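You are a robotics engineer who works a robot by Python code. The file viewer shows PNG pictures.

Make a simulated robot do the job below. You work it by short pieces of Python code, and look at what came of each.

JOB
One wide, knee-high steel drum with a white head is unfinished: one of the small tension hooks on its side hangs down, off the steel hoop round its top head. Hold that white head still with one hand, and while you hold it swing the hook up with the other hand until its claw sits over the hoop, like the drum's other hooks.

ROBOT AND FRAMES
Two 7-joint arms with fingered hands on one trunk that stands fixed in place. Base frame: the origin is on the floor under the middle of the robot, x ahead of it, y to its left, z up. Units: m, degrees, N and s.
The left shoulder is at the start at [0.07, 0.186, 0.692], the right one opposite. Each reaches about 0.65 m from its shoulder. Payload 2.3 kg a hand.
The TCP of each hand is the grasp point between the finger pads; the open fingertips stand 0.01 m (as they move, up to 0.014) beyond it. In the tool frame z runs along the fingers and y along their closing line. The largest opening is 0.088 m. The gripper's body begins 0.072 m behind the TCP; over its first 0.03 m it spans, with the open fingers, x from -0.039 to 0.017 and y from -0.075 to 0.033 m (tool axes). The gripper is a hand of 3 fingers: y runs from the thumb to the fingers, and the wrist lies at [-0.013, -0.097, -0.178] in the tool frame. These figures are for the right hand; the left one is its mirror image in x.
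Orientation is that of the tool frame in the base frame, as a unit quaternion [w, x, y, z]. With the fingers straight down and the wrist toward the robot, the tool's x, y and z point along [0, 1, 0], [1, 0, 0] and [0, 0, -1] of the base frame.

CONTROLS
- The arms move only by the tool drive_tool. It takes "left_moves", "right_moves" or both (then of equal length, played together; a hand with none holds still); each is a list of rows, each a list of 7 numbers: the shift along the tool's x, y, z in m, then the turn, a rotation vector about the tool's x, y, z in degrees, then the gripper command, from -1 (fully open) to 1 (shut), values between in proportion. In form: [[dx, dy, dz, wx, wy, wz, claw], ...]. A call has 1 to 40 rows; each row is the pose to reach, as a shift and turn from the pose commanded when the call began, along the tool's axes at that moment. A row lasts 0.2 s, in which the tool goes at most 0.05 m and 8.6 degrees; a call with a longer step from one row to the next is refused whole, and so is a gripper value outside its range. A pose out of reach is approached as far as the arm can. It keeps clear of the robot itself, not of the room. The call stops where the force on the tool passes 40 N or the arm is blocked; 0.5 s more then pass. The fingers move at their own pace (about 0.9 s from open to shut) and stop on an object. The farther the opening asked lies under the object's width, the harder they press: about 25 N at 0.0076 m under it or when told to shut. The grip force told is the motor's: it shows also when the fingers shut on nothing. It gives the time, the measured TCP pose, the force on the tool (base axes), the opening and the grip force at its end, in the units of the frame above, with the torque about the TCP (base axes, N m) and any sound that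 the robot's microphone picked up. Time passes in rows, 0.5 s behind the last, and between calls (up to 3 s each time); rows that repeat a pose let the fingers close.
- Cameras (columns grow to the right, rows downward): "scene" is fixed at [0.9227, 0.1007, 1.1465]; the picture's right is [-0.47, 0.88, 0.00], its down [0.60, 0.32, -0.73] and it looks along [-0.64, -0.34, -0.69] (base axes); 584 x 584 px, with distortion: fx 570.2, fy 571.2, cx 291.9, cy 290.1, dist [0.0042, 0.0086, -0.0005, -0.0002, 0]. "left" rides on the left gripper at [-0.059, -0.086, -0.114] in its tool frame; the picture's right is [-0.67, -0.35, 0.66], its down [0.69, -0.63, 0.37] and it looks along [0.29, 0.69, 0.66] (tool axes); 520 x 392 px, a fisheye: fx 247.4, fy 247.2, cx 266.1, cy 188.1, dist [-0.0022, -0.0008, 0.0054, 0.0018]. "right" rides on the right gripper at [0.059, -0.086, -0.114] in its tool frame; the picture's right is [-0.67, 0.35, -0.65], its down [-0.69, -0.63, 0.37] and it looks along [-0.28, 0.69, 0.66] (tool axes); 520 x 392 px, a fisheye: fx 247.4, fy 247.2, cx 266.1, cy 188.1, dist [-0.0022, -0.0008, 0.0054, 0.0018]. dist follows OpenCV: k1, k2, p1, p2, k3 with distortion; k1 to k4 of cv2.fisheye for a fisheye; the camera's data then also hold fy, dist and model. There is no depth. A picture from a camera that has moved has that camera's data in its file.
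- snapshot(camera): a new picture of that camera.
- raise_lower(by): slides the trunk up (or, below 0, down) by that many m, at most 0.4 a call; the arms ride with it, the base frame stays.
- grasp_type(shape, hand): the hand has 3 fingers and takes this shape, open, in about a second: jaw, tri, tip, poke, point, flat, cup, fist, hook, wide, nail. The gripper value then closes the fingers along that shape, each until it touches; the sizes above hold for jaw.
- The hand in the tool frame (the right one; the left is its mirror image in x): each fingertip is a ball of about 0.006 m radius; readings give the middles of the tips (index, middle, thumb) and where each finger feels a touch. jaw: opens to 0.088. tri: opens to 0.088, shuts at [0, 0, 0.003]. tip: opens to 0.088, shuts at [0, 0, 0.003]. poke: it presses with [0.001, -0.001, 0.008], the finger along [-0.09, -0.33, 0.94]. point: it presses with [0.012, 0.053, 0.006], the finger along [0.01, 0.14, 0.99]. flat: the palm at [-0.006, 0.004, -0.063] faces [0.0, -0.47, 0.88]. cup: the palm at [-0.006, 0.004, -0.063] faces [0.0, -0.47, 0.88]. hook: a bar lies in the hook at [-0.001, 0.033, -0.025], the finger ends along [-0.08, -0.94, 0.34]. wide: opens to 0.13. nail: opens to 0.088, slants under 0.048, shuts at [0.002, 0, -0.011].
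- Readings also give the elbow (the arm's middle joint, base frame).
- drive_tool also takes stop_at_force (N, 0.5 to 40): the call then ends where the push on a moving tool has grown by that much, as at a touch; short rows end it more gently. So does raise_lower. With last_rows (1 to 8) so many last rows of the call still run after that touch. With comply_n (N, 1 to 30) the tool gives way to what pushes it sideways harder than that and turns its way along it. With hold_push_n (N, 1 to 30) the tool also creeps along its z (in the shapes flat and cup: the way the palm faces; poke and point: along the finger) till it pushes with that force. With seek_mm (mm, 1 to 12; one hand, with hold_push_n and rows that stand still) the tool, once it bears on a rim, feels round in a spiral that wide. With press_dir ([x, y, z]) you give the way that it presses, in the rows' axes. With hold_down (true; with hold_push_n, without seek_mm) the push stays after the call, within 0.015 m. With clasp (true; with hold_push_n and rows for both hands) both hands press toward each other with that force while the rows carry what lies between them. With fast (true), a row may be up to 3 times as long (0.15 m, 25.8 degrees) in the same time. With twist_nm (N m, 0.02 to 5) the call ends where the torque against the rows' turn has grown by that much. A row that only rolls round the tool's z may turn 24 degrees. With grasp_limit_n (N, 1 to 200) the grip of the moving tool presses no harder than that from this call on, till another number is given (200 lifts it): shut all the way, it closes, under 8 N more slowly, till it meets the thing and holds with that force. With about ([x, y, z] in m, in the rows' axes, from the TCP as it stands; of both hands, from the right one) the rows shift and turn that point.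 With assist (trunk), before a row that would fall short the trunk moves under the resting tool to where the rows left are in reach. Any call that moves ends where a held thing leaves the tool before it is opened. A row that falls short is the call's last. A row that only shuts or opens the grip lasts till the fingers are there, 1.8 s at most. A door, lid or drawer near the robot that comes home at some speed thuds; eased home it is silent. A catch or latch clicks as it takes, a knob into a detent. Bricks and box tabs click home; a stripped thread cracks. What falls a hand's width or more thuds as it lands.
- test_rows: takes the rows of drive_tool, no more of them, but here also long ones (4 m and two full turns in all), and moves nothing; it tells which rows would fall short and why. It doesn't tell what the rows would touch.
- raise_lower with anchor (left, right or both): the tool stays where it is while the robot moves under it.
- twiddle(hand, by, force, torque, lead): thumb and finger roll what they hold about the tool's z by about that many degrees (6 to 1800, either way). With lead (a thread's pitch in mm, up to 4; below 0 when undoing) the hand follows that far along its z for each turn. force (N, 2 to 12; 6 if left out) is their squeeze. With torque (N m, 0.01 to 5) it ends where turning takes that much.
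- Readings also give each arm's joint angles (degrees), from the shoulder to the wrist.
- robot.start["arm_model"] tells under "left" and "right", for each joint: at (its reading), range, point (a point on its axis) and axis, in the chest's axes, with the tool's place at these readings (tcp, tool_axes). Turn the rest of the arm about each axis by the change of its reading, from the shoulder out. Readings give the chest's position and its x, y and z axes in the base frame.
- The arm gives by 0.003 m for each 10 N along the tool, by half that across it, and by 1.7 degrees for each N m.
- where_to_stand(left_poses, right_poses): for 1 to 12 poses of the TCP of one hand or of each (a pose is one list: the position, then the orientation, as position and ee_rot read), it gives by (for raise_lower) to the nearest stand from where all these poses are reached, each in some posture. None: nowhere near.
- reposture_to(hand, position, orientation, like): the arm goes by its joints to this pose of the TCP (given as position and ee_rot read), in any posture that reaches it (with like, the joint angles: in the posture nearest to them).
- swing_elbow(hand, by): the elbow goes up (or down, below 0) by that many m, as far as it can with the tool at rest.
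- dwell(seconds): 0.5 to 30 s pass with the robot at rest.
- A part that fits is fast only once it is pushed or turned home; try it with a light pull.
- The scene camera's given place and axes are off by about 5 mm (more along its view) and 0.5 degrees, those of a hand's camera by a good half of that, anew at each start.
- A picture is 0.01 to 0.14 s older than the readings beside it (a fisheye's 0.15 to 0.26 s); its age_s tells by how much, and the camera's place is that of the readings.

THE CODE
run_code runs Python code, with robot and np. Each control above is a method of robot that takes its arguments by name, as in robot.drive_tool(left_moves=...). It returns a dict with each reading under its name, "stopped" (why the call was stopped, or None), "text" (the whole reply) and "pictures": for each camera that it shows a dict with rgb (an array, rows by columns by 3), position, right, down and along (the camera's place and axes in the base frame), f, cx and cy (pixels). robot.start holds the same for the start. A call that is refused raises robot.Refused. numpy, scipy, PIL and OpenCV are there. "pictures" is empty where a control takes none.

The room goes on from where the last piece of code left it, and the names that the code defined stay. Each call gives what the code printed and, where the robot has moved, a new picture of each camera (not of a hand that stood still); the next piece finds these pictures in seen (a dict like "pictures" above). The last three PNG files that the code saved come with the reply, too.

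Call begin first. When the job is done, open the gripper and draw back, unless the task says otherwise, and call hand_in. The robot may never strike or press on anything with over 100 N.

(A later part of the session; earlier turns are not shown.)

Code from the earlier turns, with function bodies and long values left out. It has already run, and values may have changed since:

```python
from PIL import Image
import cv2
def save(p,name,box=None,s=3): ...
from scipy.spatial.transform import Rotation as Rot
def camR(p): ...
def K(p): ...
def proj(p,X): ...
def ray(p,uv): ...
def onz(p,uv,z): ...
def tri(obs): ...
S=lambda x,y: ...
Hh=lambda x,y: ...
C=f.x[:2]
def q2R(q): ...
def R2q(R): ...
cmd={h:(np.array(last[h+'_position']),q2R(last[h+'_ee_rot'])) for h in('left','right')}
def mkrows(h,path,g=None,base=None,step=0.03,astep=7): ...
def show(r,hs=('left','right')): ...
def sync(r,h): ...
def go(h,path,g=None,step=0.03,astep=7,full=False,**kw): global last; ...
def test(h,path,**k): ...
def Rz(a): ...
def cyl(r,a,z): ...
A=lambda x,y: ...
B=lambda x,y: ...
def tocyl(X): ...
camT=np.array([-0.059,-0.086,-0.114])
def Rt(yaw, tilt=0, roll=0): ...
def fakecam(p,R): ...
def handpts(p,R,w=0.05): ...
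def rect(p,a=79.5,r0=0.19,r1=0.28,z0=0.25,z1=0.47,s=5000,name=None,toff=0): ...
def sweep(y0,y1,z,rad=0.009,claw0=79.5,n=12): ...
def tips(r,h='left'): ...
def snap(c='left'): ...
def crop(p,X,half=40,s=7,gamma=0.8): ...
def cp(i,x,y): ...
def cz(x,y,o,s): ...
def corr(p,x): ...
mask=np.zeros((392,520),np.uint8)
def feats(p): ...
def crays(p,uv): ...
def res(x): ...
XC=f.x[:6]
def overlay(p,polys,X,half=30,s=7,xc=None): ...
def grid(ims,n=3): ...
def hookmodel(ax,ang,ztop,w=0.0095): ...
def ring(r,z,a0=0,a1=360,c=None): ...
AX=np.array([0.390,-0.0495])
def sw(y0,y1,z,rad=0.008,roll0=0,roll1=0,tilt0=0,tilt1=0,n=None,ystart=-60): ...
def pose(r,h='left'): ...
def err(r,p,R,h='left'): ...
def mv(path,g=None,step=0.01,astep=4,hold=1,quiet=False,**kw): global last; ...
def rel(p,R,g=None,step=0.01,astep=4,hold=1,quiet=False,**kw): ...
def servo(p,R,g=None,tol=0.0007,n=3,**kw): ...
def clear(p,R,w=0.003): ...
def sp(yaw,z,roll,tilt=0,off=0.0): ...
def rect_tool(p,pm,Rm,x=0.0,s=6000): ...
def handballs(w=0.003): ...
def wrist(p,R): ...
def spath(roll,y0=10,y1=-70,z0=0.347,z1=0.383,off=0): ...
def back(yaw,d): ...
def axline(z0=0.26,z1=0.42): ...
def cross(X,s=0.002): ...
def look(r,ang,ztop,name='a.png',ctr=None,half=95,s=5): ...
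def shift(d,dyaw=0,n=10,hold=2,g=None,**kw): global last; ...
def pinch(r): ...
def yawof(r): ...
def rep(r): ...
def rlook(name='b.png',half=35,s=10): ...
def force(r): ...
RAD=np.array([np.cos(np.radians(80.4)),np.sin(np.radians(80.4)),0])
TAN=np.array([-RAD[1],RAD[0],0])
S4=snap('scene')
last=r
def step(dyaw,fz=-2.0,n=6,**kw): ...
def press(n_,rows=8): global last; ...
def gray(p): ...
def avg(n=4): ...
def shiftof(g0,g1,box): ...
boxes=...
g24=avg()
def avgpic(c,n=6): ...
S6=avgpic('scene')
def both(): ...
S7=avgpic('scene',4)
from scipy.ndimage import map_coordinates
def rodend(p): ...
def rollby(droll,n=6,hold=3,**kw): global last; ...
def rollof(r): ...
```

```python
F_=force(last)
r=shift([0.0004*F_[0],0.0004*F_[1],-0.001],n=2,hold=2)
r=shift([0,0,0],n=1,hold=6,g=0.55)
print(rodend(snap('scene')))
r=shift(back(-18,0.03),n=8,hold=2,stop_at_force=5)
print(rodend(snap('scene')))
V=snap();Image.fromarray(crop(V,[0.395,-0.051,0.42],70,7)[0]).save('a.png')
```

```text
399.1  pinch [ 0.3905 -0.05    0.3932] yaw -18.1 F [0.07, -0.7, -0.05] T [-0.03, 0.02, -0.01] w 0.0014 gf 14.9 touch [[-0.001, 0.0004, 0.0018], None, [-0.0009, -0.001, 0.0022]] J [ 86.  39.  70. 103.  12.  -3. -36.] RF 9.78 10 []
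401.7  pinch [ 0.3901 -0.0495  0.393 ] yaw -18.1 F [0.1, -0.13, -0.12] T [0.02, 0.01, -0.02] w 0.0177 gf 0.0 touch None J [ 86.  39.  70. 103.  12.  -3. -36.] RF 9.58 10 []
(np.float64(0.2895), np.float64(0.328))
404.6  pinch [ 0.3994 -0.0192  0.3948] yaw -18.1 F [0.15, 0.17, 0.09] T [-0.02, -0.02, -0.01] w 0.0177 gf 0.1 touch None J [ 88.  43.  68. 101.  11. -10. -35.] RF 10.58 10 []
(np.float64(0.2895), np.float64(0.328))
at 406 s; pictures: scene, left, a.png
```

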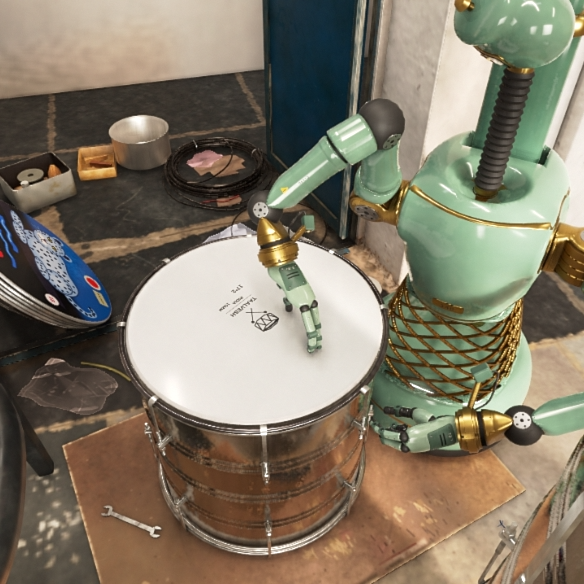

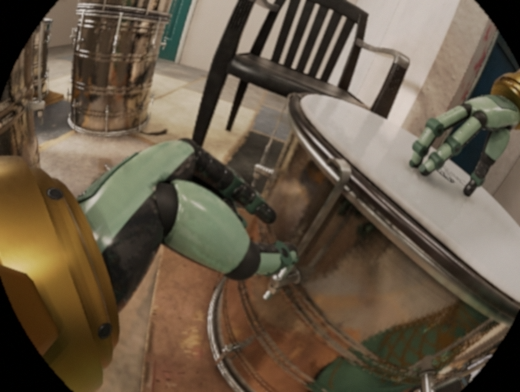

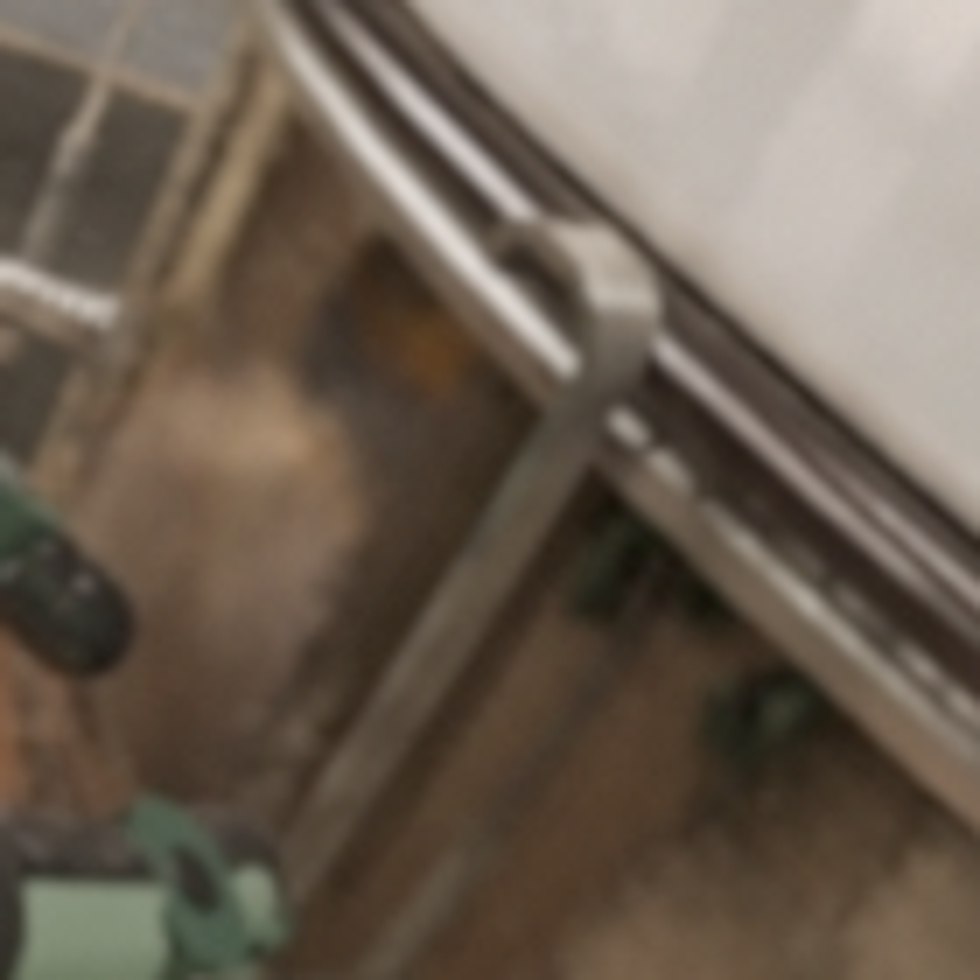

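```python
from scipy.optimize import minimize
def clearf(p,R,w=0.02):
    m=1
    for pts,rad in handballs(w):
        X=np.array(p)+pts@R.T;rr=np.hypot(X[:,0]-C[0],X[:,1]-C[1]);z=X[:,2]
        m=min(m,np.hypot(np.maximum(rr-0.244,0),np.maximum(z-0.45,0)).min()-rad)
    return m
def findview(cp_,target,y0=-15,r0=-60):
    best=[]
    for yaw in range(-70,41,5):
        for roll in range(-90,1,10):
            for tilt in(-20,-10,0,10,20,30):
                R=Rt(yaw,tilt,roll);p=cp_-R@camT;c=fakecam(p,R);uv=proj(c,target)[0]
                if not(30<uv[1]<360 and np.hypot(uv[0]-266,uv[1]-188)<205 and mask[int(uv[1]),int(np.clip(uv[0],0,519))]>0 and (uv[1]<115 or uv[0]>320)): continue
                wr=wrist(p,R);d=np.linalg.norm(wr-[0.06,0.186,0.548])
                if d>0.41 or np.hypot(*wr[:2])<0.24: continue
                cl_=clearf(p,R)
                if cl_<0.012: continue
                best.append((abs(yaw-y0)+abs(roll-r0)*.5+abs(tilt)+np.hypot(uv[0]-266,uv[1]-188)*.1,yaw,tilt,roll,p,uv,cl_))
    best.sort(key=lambda b:b[0]);return best[0] if best else None
CT=np.array([0.398,-0.051,0.441])
for n,cp_,t in[('radial',cyl(0.325,82,0.443),CT),('tang',cyl(0.262,102,0.443),CT),('top',cyl(0.24,84,0.52),CT),('nut',cyl(0.31,92,0.322),np.array([0.39,-0.05,0.32]))]:
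    print(n,findview(cp_,t))
```

```text
radial (np.float64(89.69647374452381), -40, 30, -30, array([ 0.4984, -0.0527,  0.375 ]), array([423.2323,  69.3699]), np.float64(0.01834679304637999))
tang None
top (np.float64(38.10674189503624), -15, 0, -10, array([ 0.4689, -0.0275,  0.3975]), array([378.5918, 255.0951]), np.float64(0.025856077082961844))
nut (np.float64(38.15682325294996), -15, 10, -40, array([ 0.4356, -0.0258,  0.2136]), array([372.8608,  41.2083]), np.float64(0.016087791098300948))
at 406 s; pictures: none, as the robot has not moved
```

```python
def goto(path,step=0.015,astep=6,**kw):
    sync(last,'left')
    pp=[cmd['left']]+list(path);m=1
    for (a,Ra),(b,Rb) in zip(pp[:-1],pp[1:]):
        rv=Rot.from_matrix(Ra.T@Rb).as_rotvec()
        for s in np.linspace(0,1,12): m=min(m,clearf(np.array(a)+(np.array(b)-a)*s,Ra@Rot.from_rotvec(rv*s).as_matrix()))
    print('path clearance %.3f'%m)
    assert m>kw.pop('minc',0.004)
    return mv(path,step=step,astep=astep,hold=2,stop_at_force=None if False else 8,**kw)
v=findview(cyl(0.33,84,0.443),CT);print(v)
r=goto([(np.array([0.43,0.02,0.39]),Rt(-20,10,-50)),(v[4],Rt(v[1],v[2],v[3]))])
robot.dwell(seconds=1);V16=avgpic('left',3)
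def rect_t(p,r_=0.2346,a=80.4,t0=-0.035,t1=0.02,z0=0.415,z1=0.46,s=18000):
    tt=np.arange(t0,t1,1/s);zz=np.arange(z1,z0,-1/s);T,Z=np.meshgrid(tt,zz)
    c=cyl(r_,a,0);tv=np.array([-np.sin(np.radians(a)),np.cos(np.radians(a)),0])
    X=c+T.reshape(-1,1)*tv+Z.reshape(-1,1)*np.array([0,0,1])
    uv=proj(p,X).reshape(*T.shape,2).astype(np.float32)
    im=cv2.remap(np.array(p['rgb']).astype(np.uint8),uv[...,0],uv[...,1],cv2.INTER_CUBIC);im=(255*(im/255.)**0.75).astype(np.uint8)
    for t in np.arange(np.ceil(t0*200),t1*200)/200:
        cv2.putText(im,'%d'%round(t*1000),(int((t-t0)*s)-8,14),0,0.4,(0,255,255))
        for z in np.arange(np.ceil(z0*200),z1*200)/200: cv2.circle(im,(int((t-t0)*s),int((z1-z)*s)),1,(0,255,255),-1)
    for z in np.arange(np.ceil(z0*200),z1*200)/200: cv2.putText(im,'%d'%round(z*1000),(2,int((z1-z)*s)+4),0,0.4,(0,255,255))
    return im
Image.fromarray(rect_t(corr(V16,XC))).save('a.png');print(tocyl(corr(V16,XC)['position']))
```

```text
(np.float64(49.89018763179708), -20, 20, -50, array([ 0.4825, -0.0406,  0.3611]), array([449.8441, 112.0836]), np.float64(0.019555409165513356))
path clearance 0.014
413.6 None [0.4803, -0.043, 0.3591] err [-2.2 -2.4 -2. ] [-0.1 -0.2 -0.1] F [-0.01, 0.05, 0.07] w 0.0177 gf 0.1 touch None J [ 74.  28.  82.  74.  -2. -10. -52.] RF 10.39 10
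[ 0.3271 84.5153  0.4396]
at 416 s; pictures: scene, left, a.png
```

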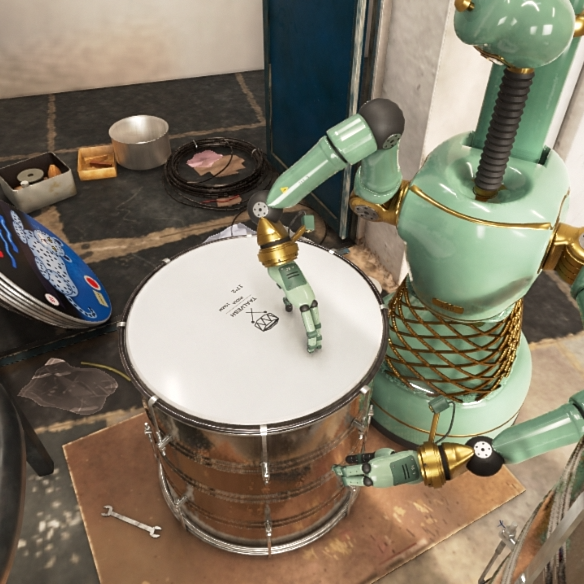

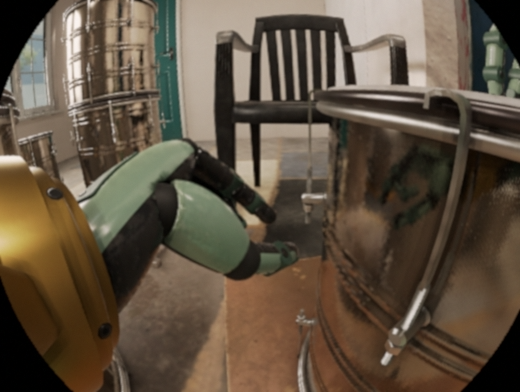

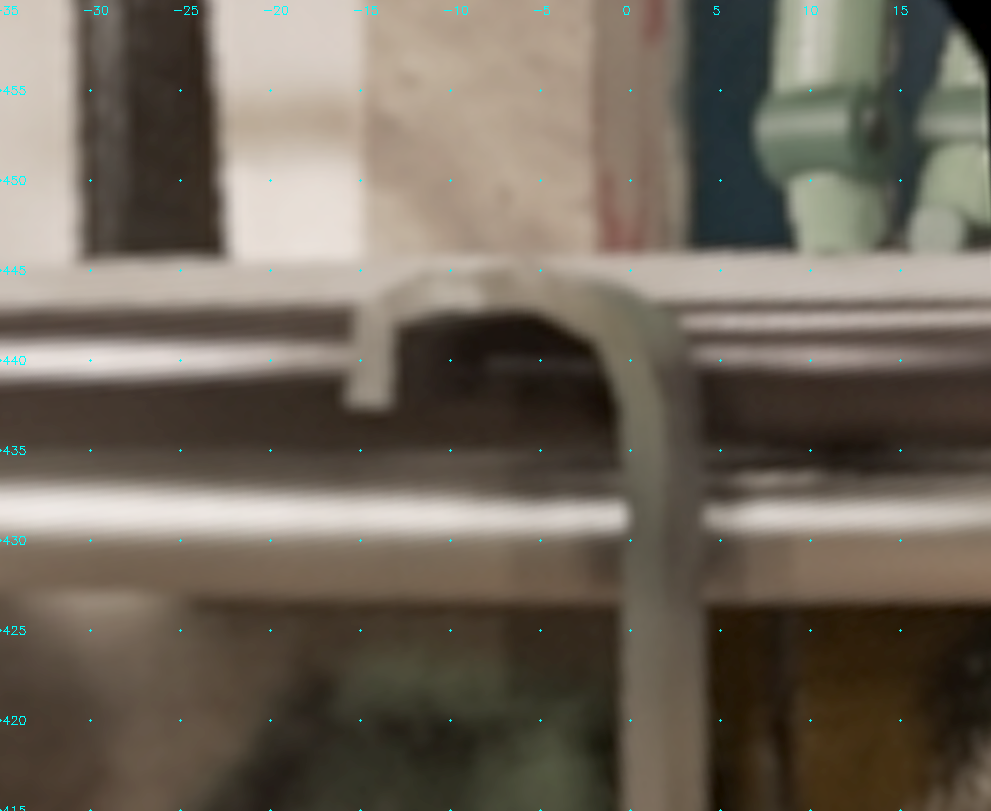

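```python
Image.fromarray(np.hstack([rect_t(corr(V16,XC),t0=-0.02,t1=0.02,z0=0.28,z1=0.38,s=9000),rect(corr(V16,XC),a=35.3,r0=.205,r1=.255,z0=.28,z1=.38,s=9000)])).save('b.png')
p_,R_=pose(last)
r=goto([(p_+np.array([-0.02,0.01,-0.115]),R_)])
robot.dwell(seconds=1);V17=avgpic('left',3)
Image.fromarray(np.hstack([rect_t(corr(V17,XC),t0=-0.02,t1=0.02,z0=0.28,z1=0.38,s=9000),rect(corr(V17,XC),a=35.3,r0=.205,r1=.255,z0=.28,z1=.38,s=9000)])).save('a.png');print(tocyl(corr(V17,XC)['position']))
```

```text
path clearance 0.017
423.5 None [0.4622, -0.0319, 0.2433] err [ 1.9  1.1 -0.8] [0. 0. 0.] F [-0.08, -0.2, 0.03] w 0.0177 gf 0.1 touch None J [ 50.  20.  98.  53.  -7. -23. -70.] RF 11.1 10
[ 0.3363 87.7897  0.3236]
at 426 s; pictures: scene, left, b.png, a.png
```

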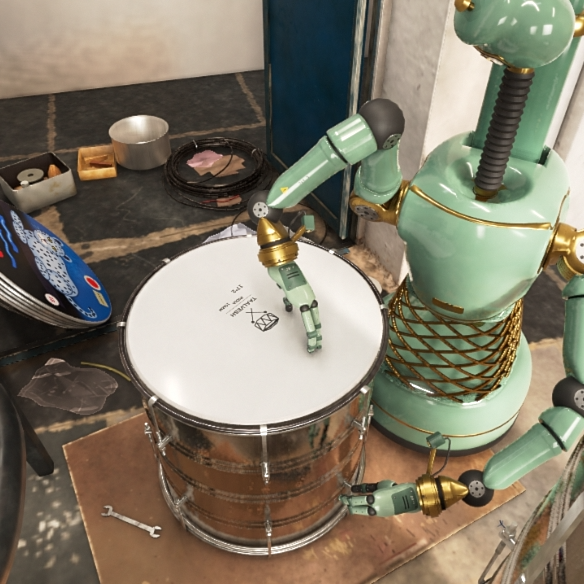

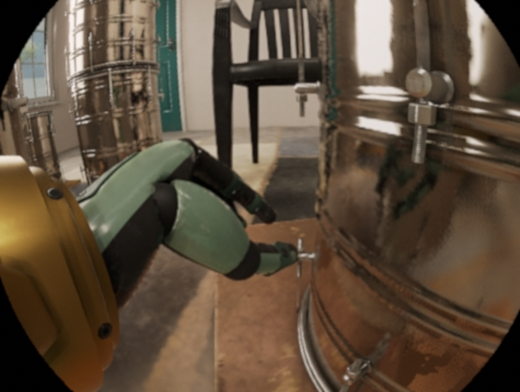

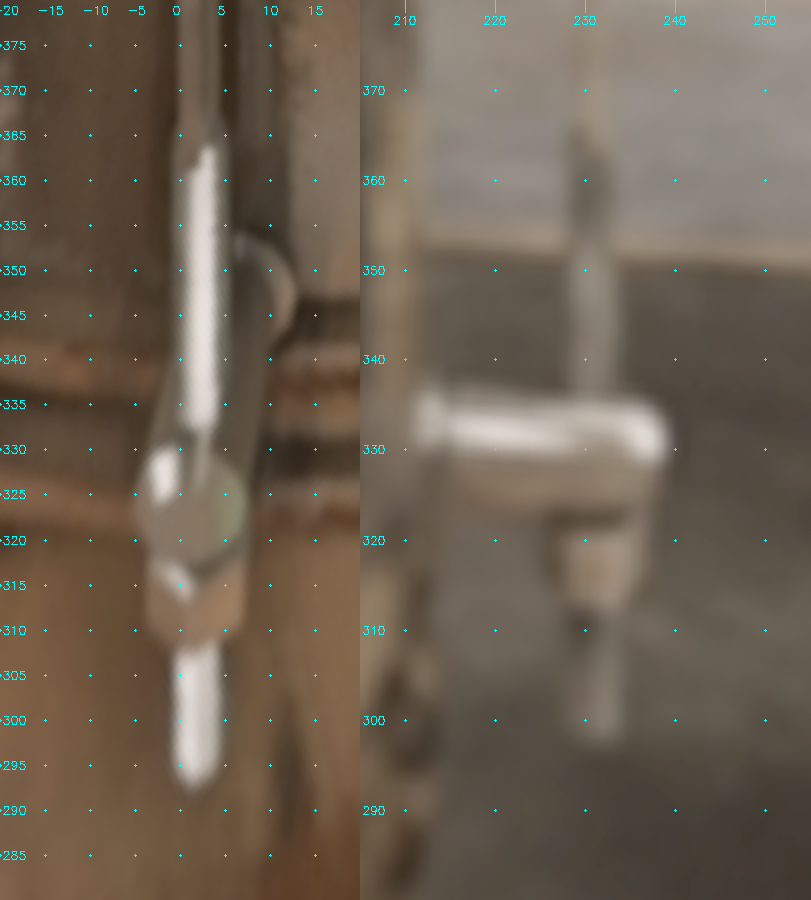

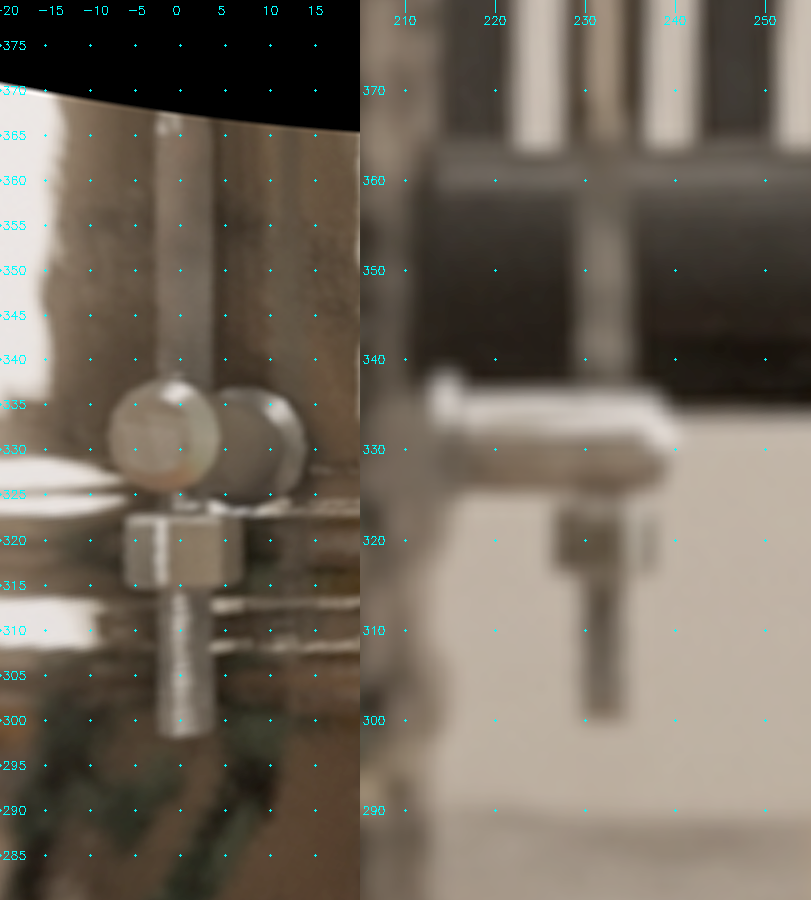

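```python
AX3=np.array([AX[0],AX[1],0.])+TAN*0.0005
def at(s,rad,z): return AX3-TAN*s+RAD*rad+np.array([0,0,z])
R=Rt(-9.6,0,-15)
tipI=np.array([0,0.0165,0.0035])
pt=at(0.015,0.024,0.4405)-R@tipI
r=goto([(np.array([0.45,0.0,0.40]),Rt(-15,10,-35)),(pt+RAD*0.03+[0,0,0.005],R)])
r=rel(pt,R,step=0.004,hold=2,stop_at_force=4)
robot.dwell(seconds=0.7);V=snap();tp=tips(last)
print([((t-AX3)@-TAN,(t-AX3)@RAD,t[2]) for t in tp[[0,2]]])
Image.fromarray(overlay(V,[hookmodel(AX,-10,0.445)]+cross(tp[0])+cross(tp[2]),at(0.005,0.01,0.441),half=50,s=9)).save('a.png')
```

```text
path clearance 0.020
438.2 None [0.3964, 0.0019, 0.4518] err [-0.8 -3.1  2.9] [-0.2  0.  -0.1] F [-0.09, 0.42, 0.24] w 0.0177 gf 0.2 touch None J [159. -13.  18. 112.  57. -11. -35.] RF 9.22 10
440.8 None [0.394, -0.0228, 0.4419] err [ 1.8  1.8 -2. ] [0.4 0.2 0.3] F [0.16, 0.11, -0.2] w 0.0177 gf 0.0 touch None J [159. -19.  21. 110.  59. -10. -30.] RF 9.72 10
[(np.float64(0.015574571137076148), np.float64(0.02640468859509473), np.float64(0.43766041731787286)), (np.float64(-0.0165099834701166), np.float64(0.025714359852911255), np.float64(0.4402226042520725))]
at 442 s; pictures: scene, left, a.png
```

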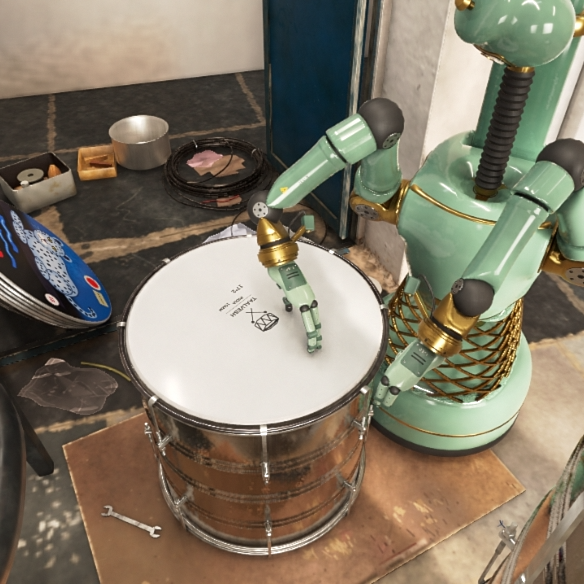

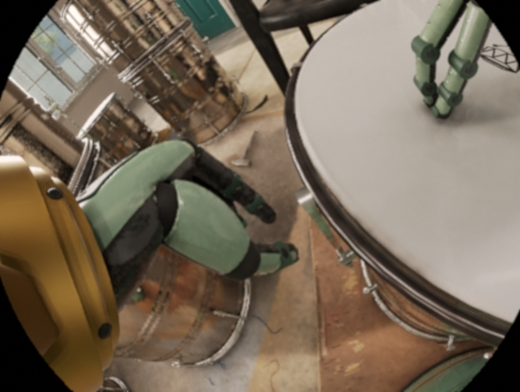

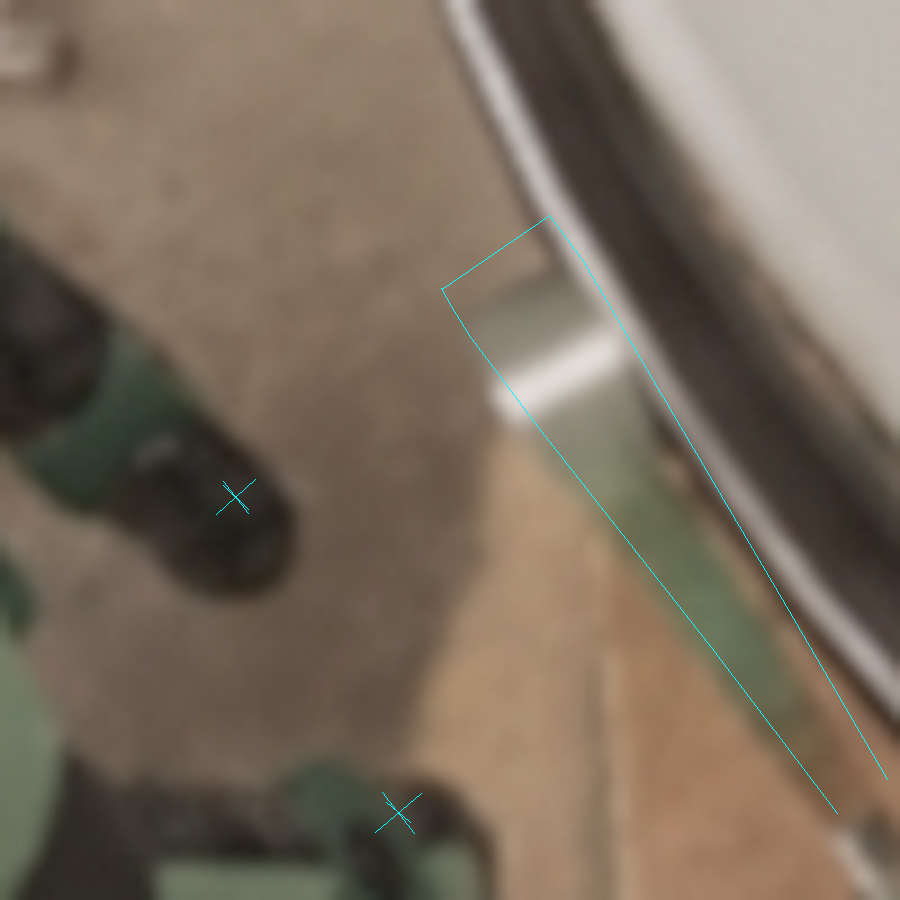

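```python
def tipst(r):
    return [np.round([(t-AX3)@-TAN,(t-AX3)@RAD,t[2]],4) for t in tips(r)[[0,2]]]
r=shift(-RAD*0.010+np.array([0,0,0.0025]),n=5,hold=2,stop_at_force=4);print(tipst(r))
r=shift(-RAD*0.009,n=18,hold=0,stop_at_force=3);print(tipst(r))
sc=[];rp=[]
def both():
    rp.append(crop(snap('right'),[0.392,-0.053,0.445],18,7,1.0)[0])
    s_=snap('scene');sc.append(crop(s_,[0.392,-0.052,0.436],14,9,1.0)[0]);print('    ',rodend(s_),tipst(last))
both()
for i in range(5):
    r=shift(-RAD*0.0015,n=2,hold=3);both()
    if r['stopped'] or np.linalg.norm(force(r))>11: break
Image.fromarray(np.vstack([np.hstack(rp),np.hstack(sc)])).save('a.png')
```

```text
448.4  pinch [ 0.3918 -0.0325  0.4425] yaw -9.3 F [0.24, -0.13, 0.13] T [-0.02, 0.02, 0.01] w 0.0177 gf 0.0 touch None J [150.  -4.  35. 108. -66. -14.  85.] RF 10.07 10 []
[array([0.015 , 0.0171, 0.4407]), array([-0.0171,  0.0164,  0.4432])]
452.5  pinch [ 0.3905 -0.0409  0.4429] yaw -9.3 F [-1.0, 0.4, -0.3] T [-0.01, 0.01, 0.01] w 0.0176 gf 0.0 touch [[-0.0051, 0.0145, 0.0049], None, None] J [150.  -5.  36. 107. -65. -15.  86.] RF 10.3 10 []
[array([0.0153, 0.0084, 0.4414]), array([-0.0169,  0.0079,  0.4436])]
     (np.float64(0.2898), np.float64(0.328)) [array([0.0153, 0.0084, 0.4414]), array([-0.0169,  0.0079,  0.4436])]
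454.7  pinch [ 0.3901 -0.0427  0.443 ] yaw -9.2 F [0.51, 1.99, 0.1] T [0.01, 0.04, 0.07] w 0.0212 gf 0.1 touch [[-0.0042, 0.0147, 0.0036], None, None] J [150.  -6.  36. 107. -65. -15.  86.] RF 10.24 10 []
     (np.float64(0.2898), np.float64(0.3279)) [array([0.0146, 0.0063, 0.4425]), array([-0.017 ,  0.006 ,  0.4437])]
457.3  pinch [ 0.3888 -0.0439  0.4429] yaw -9.1 F [0.97, 4.79, -0.09] T [-0.02, -0.01, 0.14] w 0.0193 gf 0.1 touch [[-0.0036, 0.0161, 0.0043], None, None] J [150.  -6.  36. 107. -65. -15.  86.] RF 9.91 10 []
     (np.float64(0.2898), np.float64(0.328)) [array([0.0144, 0.0053, 0.4409]), array([-0.0181,  0.0046,  0.4436])]
459.4  pinch [ 0.3899 -0.043   0.4434] yaw -9.0 F [1.77, 7.09, -1.36] T [0.06, -0.01, 0.13] w 0.021 gf 0.0 touch [[-0.0028, 0.0152, 0.0039], None, None] J [150.  -6.  37. 106. -65. -16.  86.] RF 9.77 10 []
     (np.float64(0.2898), np.float64(0.3279)) [array([0.0154, 0.007 , 0.4426]), array([-0.0172,  0.0056,  0.4442])]
461.9  pinch [ 0.3902 -0.0479  0.4437] yaw -9.4 F [4.67, 0.95, -0.46] T [0.0, -0.04, -0.01] w 0.0216 gf 0.0 touch [[0.0011, 0.0155, 0.0038], None, None] J [150.  -7.  37. 106. -65. -15.  86.] RF 10.24 10 []
     (np.float64(0.2903), np.float64(0.3281)) [array([0.0196, 0.0013, 0.4423]), array([-0.0161,  0.001 ,  0.4444])]
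464.2  pinch [ 0.3917 -0.0483  0.4438] yaw -9.3 F [10.53, -1.26, -0.84] T [0.02, -0.01, -0.04] w 0.0207 gf 0.0 touch [[-0.0003, 0.0145, 0.0032], None, None] J [150.  -7.  37. 106. -65. -15.  86.] RF 10.44 10 []
     (np.float64(0.2921), np.float64(0.3283)) [array([0.0188, 0.0015, 0.4435]), array([-0.0145,  0.0008,  0.4445])]
at 465 s; pictures: scene, left, a.png
```

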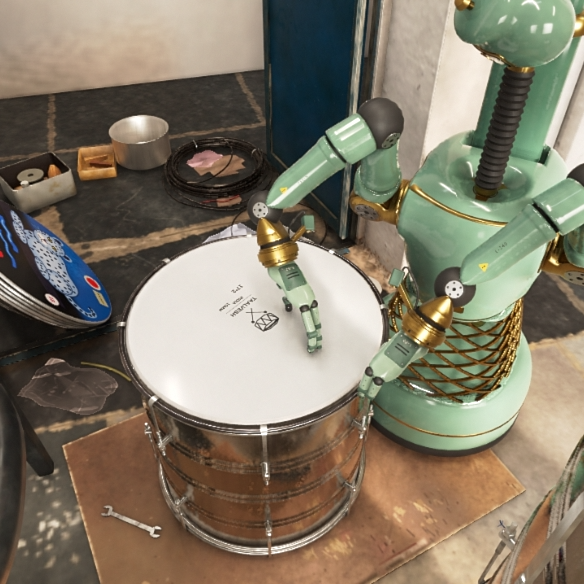

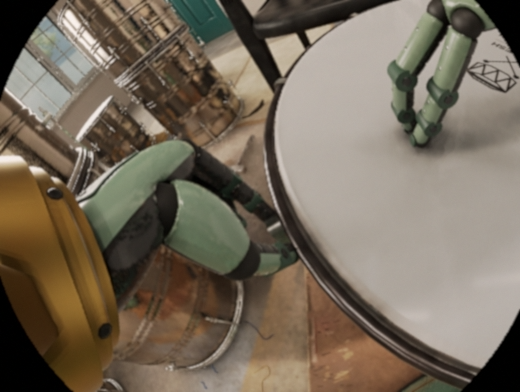

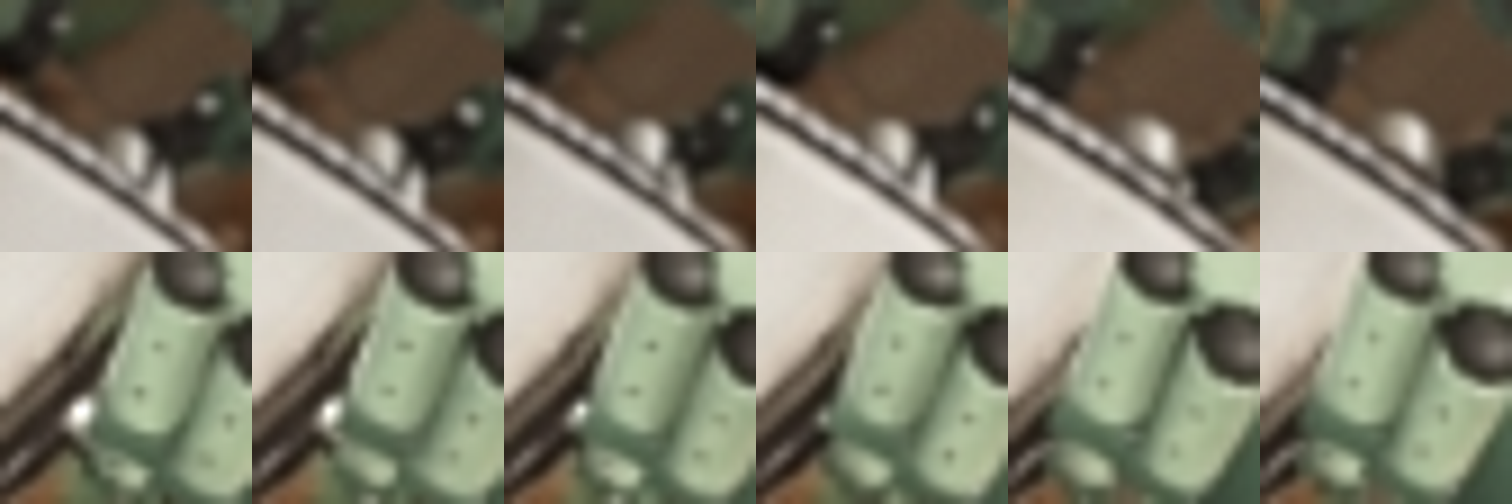

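```python
r=robot.dwell(seconds=0.5);last=r;rep(r)
S8=avgpic('scene',3);print(rodend(S8));g=gray(S8)
for k,b in boxes.items(): print(k,shiftof(g24,g,b))
r=shift(-TAN*0.003,n=2,hold=3);S9=avgpic('scene',3);print(rodend(S9))
r=shift(RAD*0.02-TAN*0.001,n=6,hold=3,stop_at_force=6);S10=avgpic('scene',3);print(rodend(S10))
Image.fromarray(np.hstack([rect(s_,a=79.5,r0=.205,r1=.26,z0=.27,z1=.46,s=5000) for s_ in(S7,S8,S9,S10)])).save('a.png')
V=snap();Image.fromarray(overlay(V,[hookmodel(AX,-10,0.445)],at(0.005,0.0,0.441),half=40,s=9)).save('b.png')
```

```text
467.7  pinch [ 0.392  -0.0484  0.4438] yaw -9.3 F [11.95, -1.15, -0.59] T [-0.03, -0.04, 0.0] w 0.0192 gf 0.0 touch [[0.0006, 0.0134, 0.0041], None, None] J [150.  -7.  37. 106. -65. -15.  86.] RF 9.98 10 []
(np.float64(0.2921), np.float64(0.3286))
logo (0.12, -0.07, 0.997)
claw35 (0.34, -0.08, 0.999)
claw-11 (0.11, -0.05, 0.986)
hoop60 (-0.51, 0.23, 0.999)
hoop70 (-1.54, 1.12, 0.995)
claw-57 (0.05, 0.03, 0.999)
lug35 (0.32, 0.04, 0.986)
wrench (-0.0, 0.0, 1.0)
bottom (0.2, -0.04, 0.997)
470.5  pinch [ 0.3948 -0.0482  0.4427] yaw -9.4 F [9.63, -1.24, -0.83] T [0.0, -0.02, 0.02] w 0.0191 gf 0.1 touch [[-0.0005, 0.0117, 0.0028], None, None] J [149.  -6.  37. 105. -65. -16.  85.] RF 9.6 10 []
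(np.float64(0.2923), np.float64(0.3288))
474.3  pinch [ 0.3955 -0.0293  0.443 ] yaw -9.3 F [0.15, 0.02, 0.18] T [-0.02, 0.0, 0.0] w 0.0198 gf 0.1 touch None J [149.  -2.  36. 108. -67. -15.  84.] RF 10.02 10 []
(np.float64(0.2613), np.float64(0.3286))
at 477 s; pictures: scene, left, a.png, b.png
```

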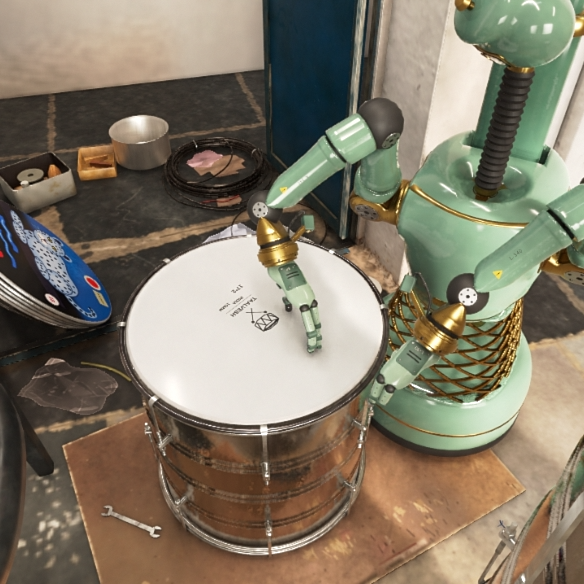

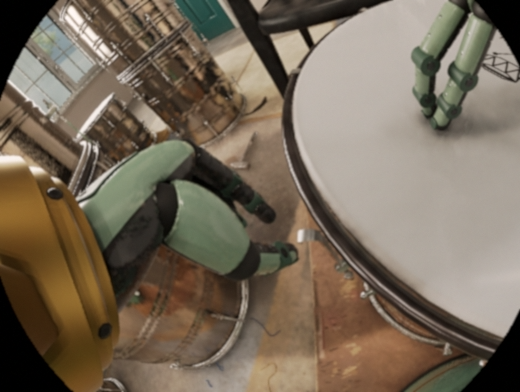

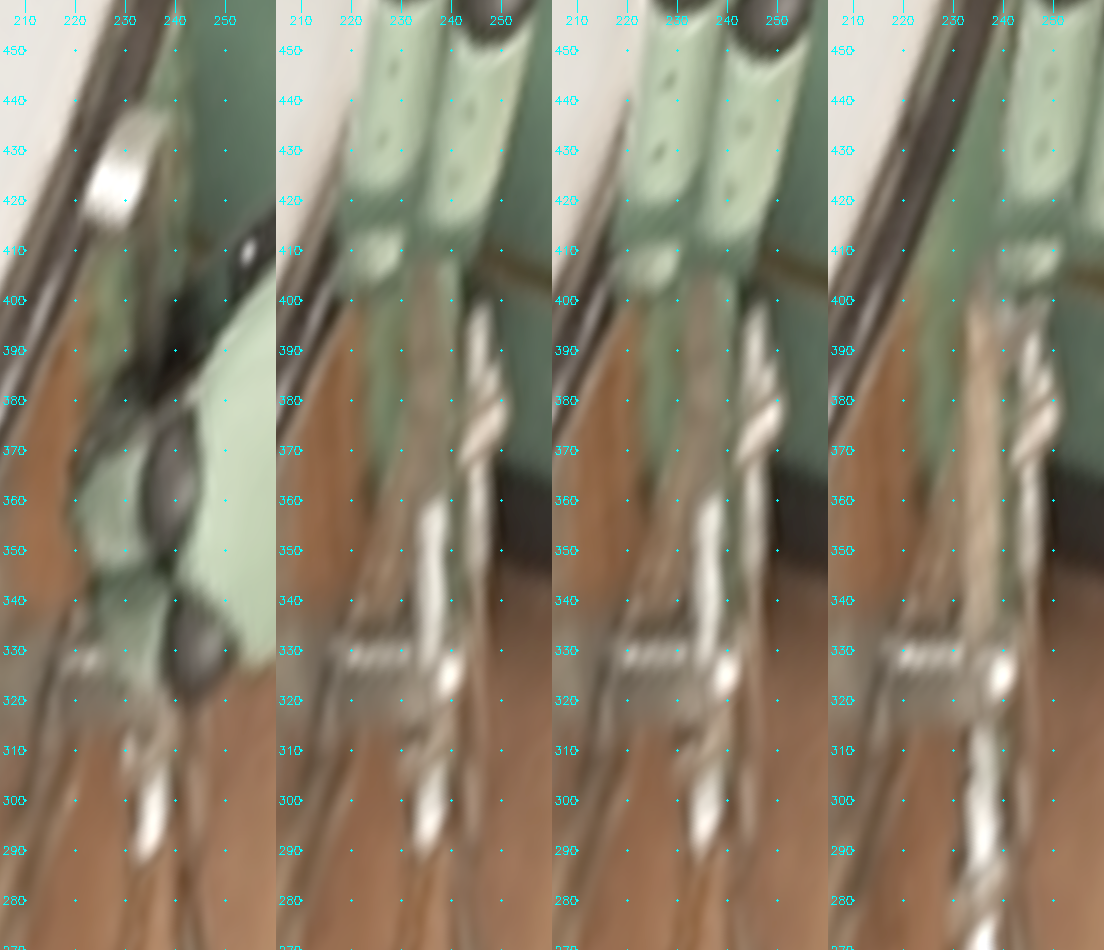

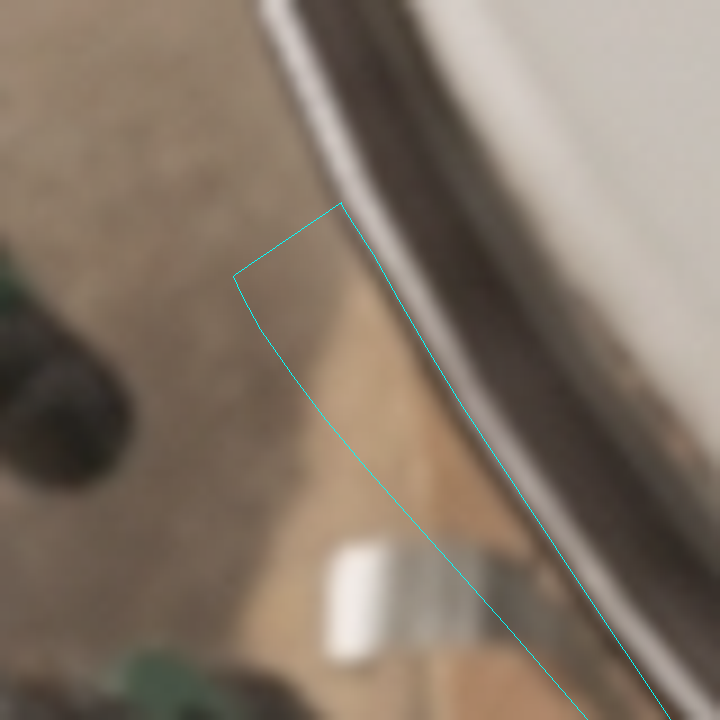

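```python
def prof(p,rs=(0.234,0.235,0.236)):
    zz=np.arange(0.275,0.375,0.0002);g=gray(p)
    return zz,np.mean([map_coordinates(g,proj(p,[cyl(r_,79.5,z) for z in zz]).T[::-1],order=3) for r_ in rs],0)
im=np.full((700,1100,3),255,np.uint8)
for p_,col in[(S4,(0,0,255)),(S6,(0,160,0)),(S7,(0,0,0)),(S8,(255,0,0)),(S9,(255,128,0))]:
    zz,v=prof(p_);cv2.polylines(im,[np.stack([(zz-0.275)*11000,690-v*2.6],1).astype(np.int32)],False,col,1)
for z in np.arange(0.28,0.375,0.005): cv2.line(im,(int((z-0.275)*11000),0),(int((z-0.275)*11000),700),(210,210,210),1);cv2.putText(im,'%d'%round(z*1000),(int((z-0.275)*11000),690),0,0.4,(0,0,0))
Image.fromarray(im).save('a.png')
Image.fromarray(np.hstack([np.array(Image.fromarray(p_['rgb']).crop((346,408,374,444)).resize((336,432),Image.BICUBIC)) for p_ in(S4,S6,S8,S9)])).save('b.png')
```

```text
at 477 s; pictures: a.png, b.png
```

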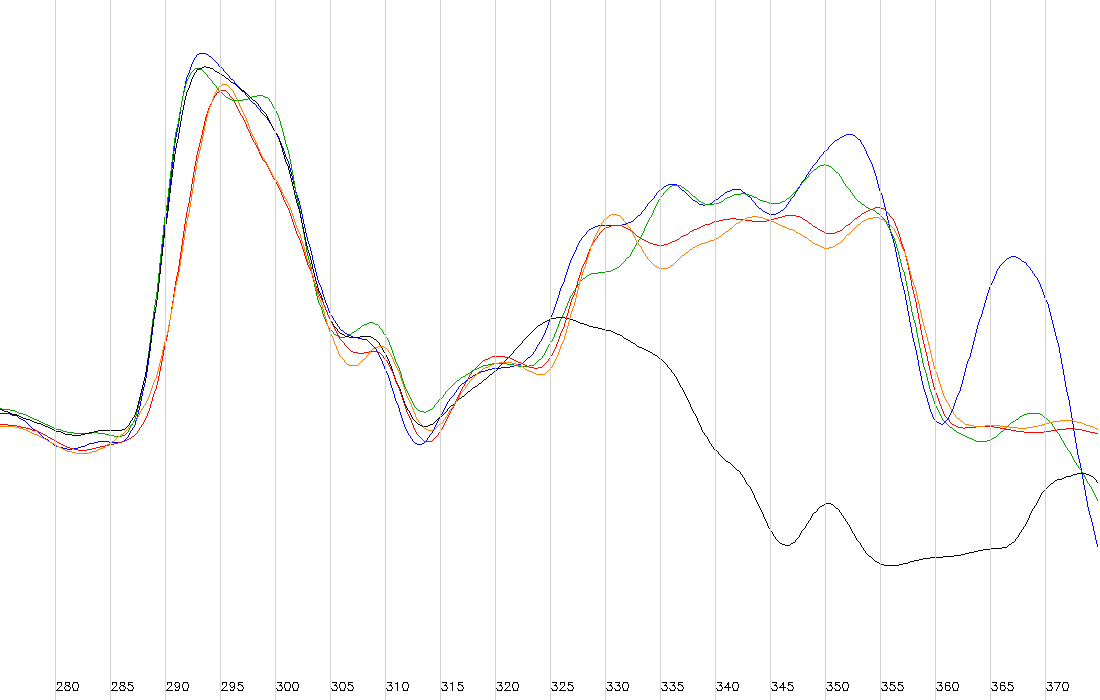

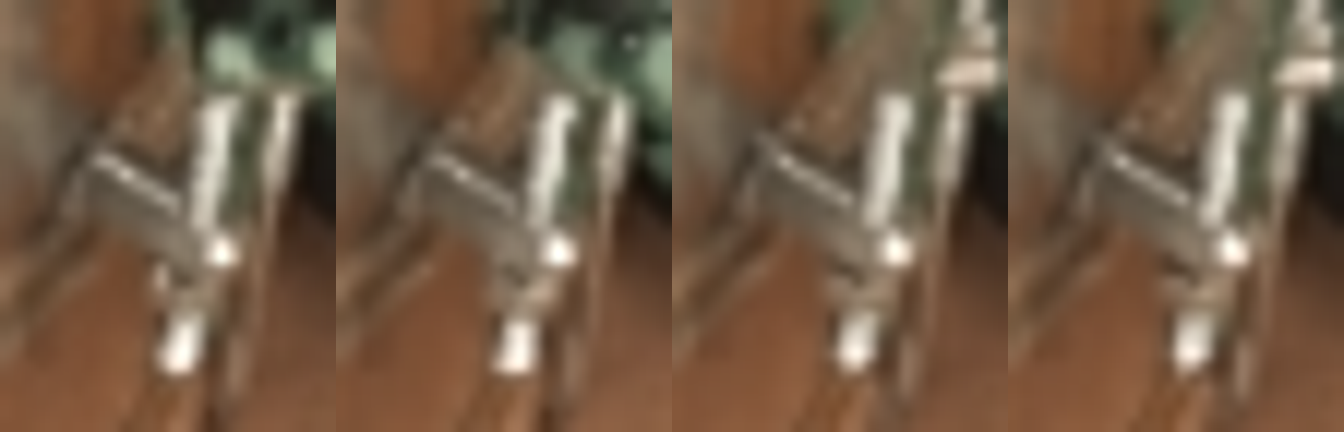

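```python
for rr in (0.2255,0.207):
    r=rel(cyl(0.245,80.4,0.468),Rt(-9.6,0,-5),step=0.006,quiet=True) if rr>0.22 else last
    r=rel(cyl(rr,80.4,0.463),Rt(-9.6,0,-5),step=0.006,quiet=True)
    r=shift([0,0,-0.014],n=28,hold=0,stop_at_force=3)
    for i in range(5):
        r=shift([0,0,-0.0012],n=2,hold=3)
        if r['stopped'] or force(r)[2]>13: break
    r=shift([0,0,0.016],n=4,hold=1)
```

```text
487.9 stopped in row 24 (left hand): the force on the tool changed pinch [ 0.39   -0.0584  0.4504] yaw -9.6 F [-1.2, 1.1, 3.3] T [0.02, 0.07, 0.0] w 0.0207 gf 0.1 touch [None, None, [0.0021, -0.0193, 0.0099]] J [149. -11.  43.  98. -60. -30.  79.] RF 9.6 10 []
489.5  pinch [ 0.3901 -0.0586  0.4502] yaw -9.6 F [-0.9, 0.55, 6.31] T [0.07, 0.14, 0.0] w 0.017 gf 0.1 touch [None, None, [0.0035, -0.0196, 0.0099]] J [149. -11.  43.  98. -60. -30.  79.] RF 9.47 10 []
490.9  pinch [ 0.3888 -0.0596  0.4493] yaw -9.6 F [-1.36, 1.58, 8.25] T [0.07, 0.16, 0.0] w 0.0206 gf 0.0 touch [None, None, [0.0027, -0.0192, 0.0091]] J [149. -11.  43.  98. -60. -30.  79.] RF 9.89 10 []
492.2  pinch [ 0.3884 -0.0593  0.4491] yaw -9.6 F [-1.88, 1.9, 13.4] T [0.1, 0.25, -0.02] w 0.021 gf 0.1 touch [[0.0007, 0.0164, 0.0088], None, [0.0022, -0.0177, 0.0093]] J [149. -11.  43.  98. -60. -30.  79.] RF 9.51 10 []
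493.7  pinch [ 0.3893 -0.0594  0.4615] yaw -9.6 F [0.2, 0.7, 0.1] T [0.04, 0.0, -0.02] w 0.0193 gf 0.0 touch None J [150. -10.  45.  97. -59. -32.  77.] RF 9.3 10 []
499.4 stopped in row 18 (left hand): the force on the tool changed pinch [ 0.3875 -0.0777  0.4544] yaw -9.6 F [-0.8, -0.7, 3.1] T [0.0, -0.04, 0.0] w 0.0201 gf 0.1 touch [[-0.0022, 0.0171, 0.0099], None, [0.0029, -0.0174, 0.01]] J [147. -12.  48.  94. -63. -36.  81.] RF 10.5 10 []
500.8  pinch [ 0.3855 -0.076   0.4538] yaw -9.6 F [0.12, -0.55, 5.64] T [0.04, 0.11, 0.03] w 0.0192 gf 0.0 touch [None, None, [0.0015, -0.0175, 0.0097]] J [147. -12.  48.  94. -63. -36.  81.] RF 10.0 10 []
502.6  pinch [ 0.3852 -0.0768  0.4526] yaw -9.6 F [-0.26, 0.35, 6.97] T [-0.01, 0.06, -0.05] w 0.0183 gf 0.0 touch [None, None, [0.0001, -0.0133, 0.0092]] J [147. -12.  48.  94. -63. -36.  81.] RF 9.33 10 []
504.3  pinch [ 0.3857 -0.0768  0.4543] yaw -9.5 F [-0.18, -0.66, 11.22] T [-0.03, 0.04, 0.0] w 0.0199 gf 0.1 touch [[-0.002, 0.0185, 0.0112], None, [0.0024, -0.0202, 0.0103]] J [147. -12.  48.  94. -63. -36.  81.] RF 9.79 10 []
505.6  pinch [ 0.387  -0.0769  0.4526] yaw -9.6 F [0.33, -0.54, 13.1] T [0.0, 0.0, -0.01] w 0.0235 gf 0.0 touch [[-0.0034, 0.016, 0.0097], None, [0.0002, -0.0182, 0.0089]] J [147. -12.  48.  94. -63. -35.  81.] RF 9.36 10 []
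507.2  pinch [ 0.3847 -0.0773  0.4642] yaw -9.6 F [-0.3, 0.2, 0.3] T [-0.05, 0.0, 0.04] w 0.0187 gf 0.1 touch None J [148. -11.  49.  93. -61. -38.  79.] RF 9.8 10 []
at 507 s; pictures: scene, left
```

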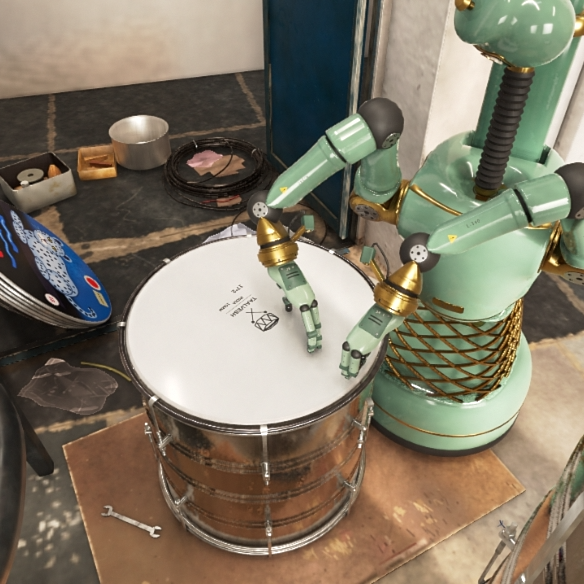

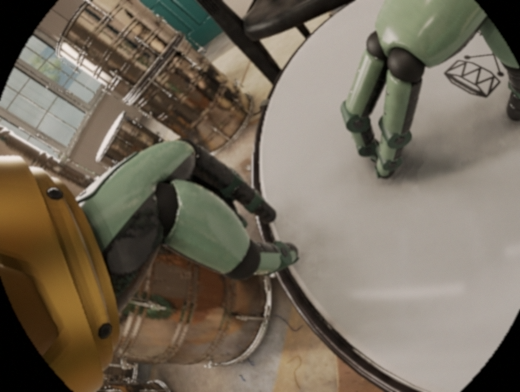

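```python
r=goto([(np.array([0.39,-0.03,0.49]),Rt(-10,0,-10)),(np.array([0.39,0.04,0.48]),Rt(-5,0,-30))],minc=-0.01)
tgt=np.array([0.38,0.03,0.42]);Rg=Rt(12,0,-52)
r=robot.reposture_to(hand='left',position=list(map(float,tgt)),orientation=R2q(Rg),like=[95,31,57,135,10,70,-11]);last=r;rep(r)
ROLL=-52
p,R=sp(15,0.3465,ROLL);print(clear(p,R,0.02))
r=goto([(p+back(15,0.05)+[0,0,0.005],R)],minc=-0.01)
r=rel(p+back(15,0.022)+[0,0,0.002],R,step=0.006,hold=3)
robot.dwell(seconds=0.7)
V18=look(last,50,0.4160)
```

```text
path clearance 0.007
515.5 None [0.3904, 0.0391, 0.4806] err [ 0.4 -0.9  0.6] [-0.2  0.2 -0.1] F [-0.05, 0.2, -0.24] w 0.0187 gf 0.1 touch None J [153.  25.  30. 120. -72. -11.  80.] RF 9.76 10
518.7  pinch [0.3794 0.0279 0.4181] yaw 11.7 F [0.0, 0.3, 0.2] T [-0.01, -0.01, -0.01] w 0.0187 gf 0.0 touch None J [108.  50.  59. 138.  20.  46. -26.] RF 9.1 10 []
[19. 28. 42. 51. 46.  6. 13. 33. 54. 53. 22.]
path clearance 0.025
522.5 None [0.3769, -0.0006, 0.3555] err [ 0.5 -1.7  2.2] [-0.2 -0.1  0.2] F [0.21, -0.02, -0.06] w 0.0187 gf 0.0 touch None J [ 90.  38.  59. 132.   2.  60. -14.] RF 10.1 10
524.5 None [0.3838, -0.0244, 0.3485] err [ 0.1  1.6 -1.8] [ 0.2 -0.   0.3] F [0.1, -0.21, -0.29] w 0.0187 gf 0.0 touch None J [ 89.  31.  61. 127.   4.  62. -14.] RF 9.74 10
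at 526 s; pictures: scene, left, a.png
```

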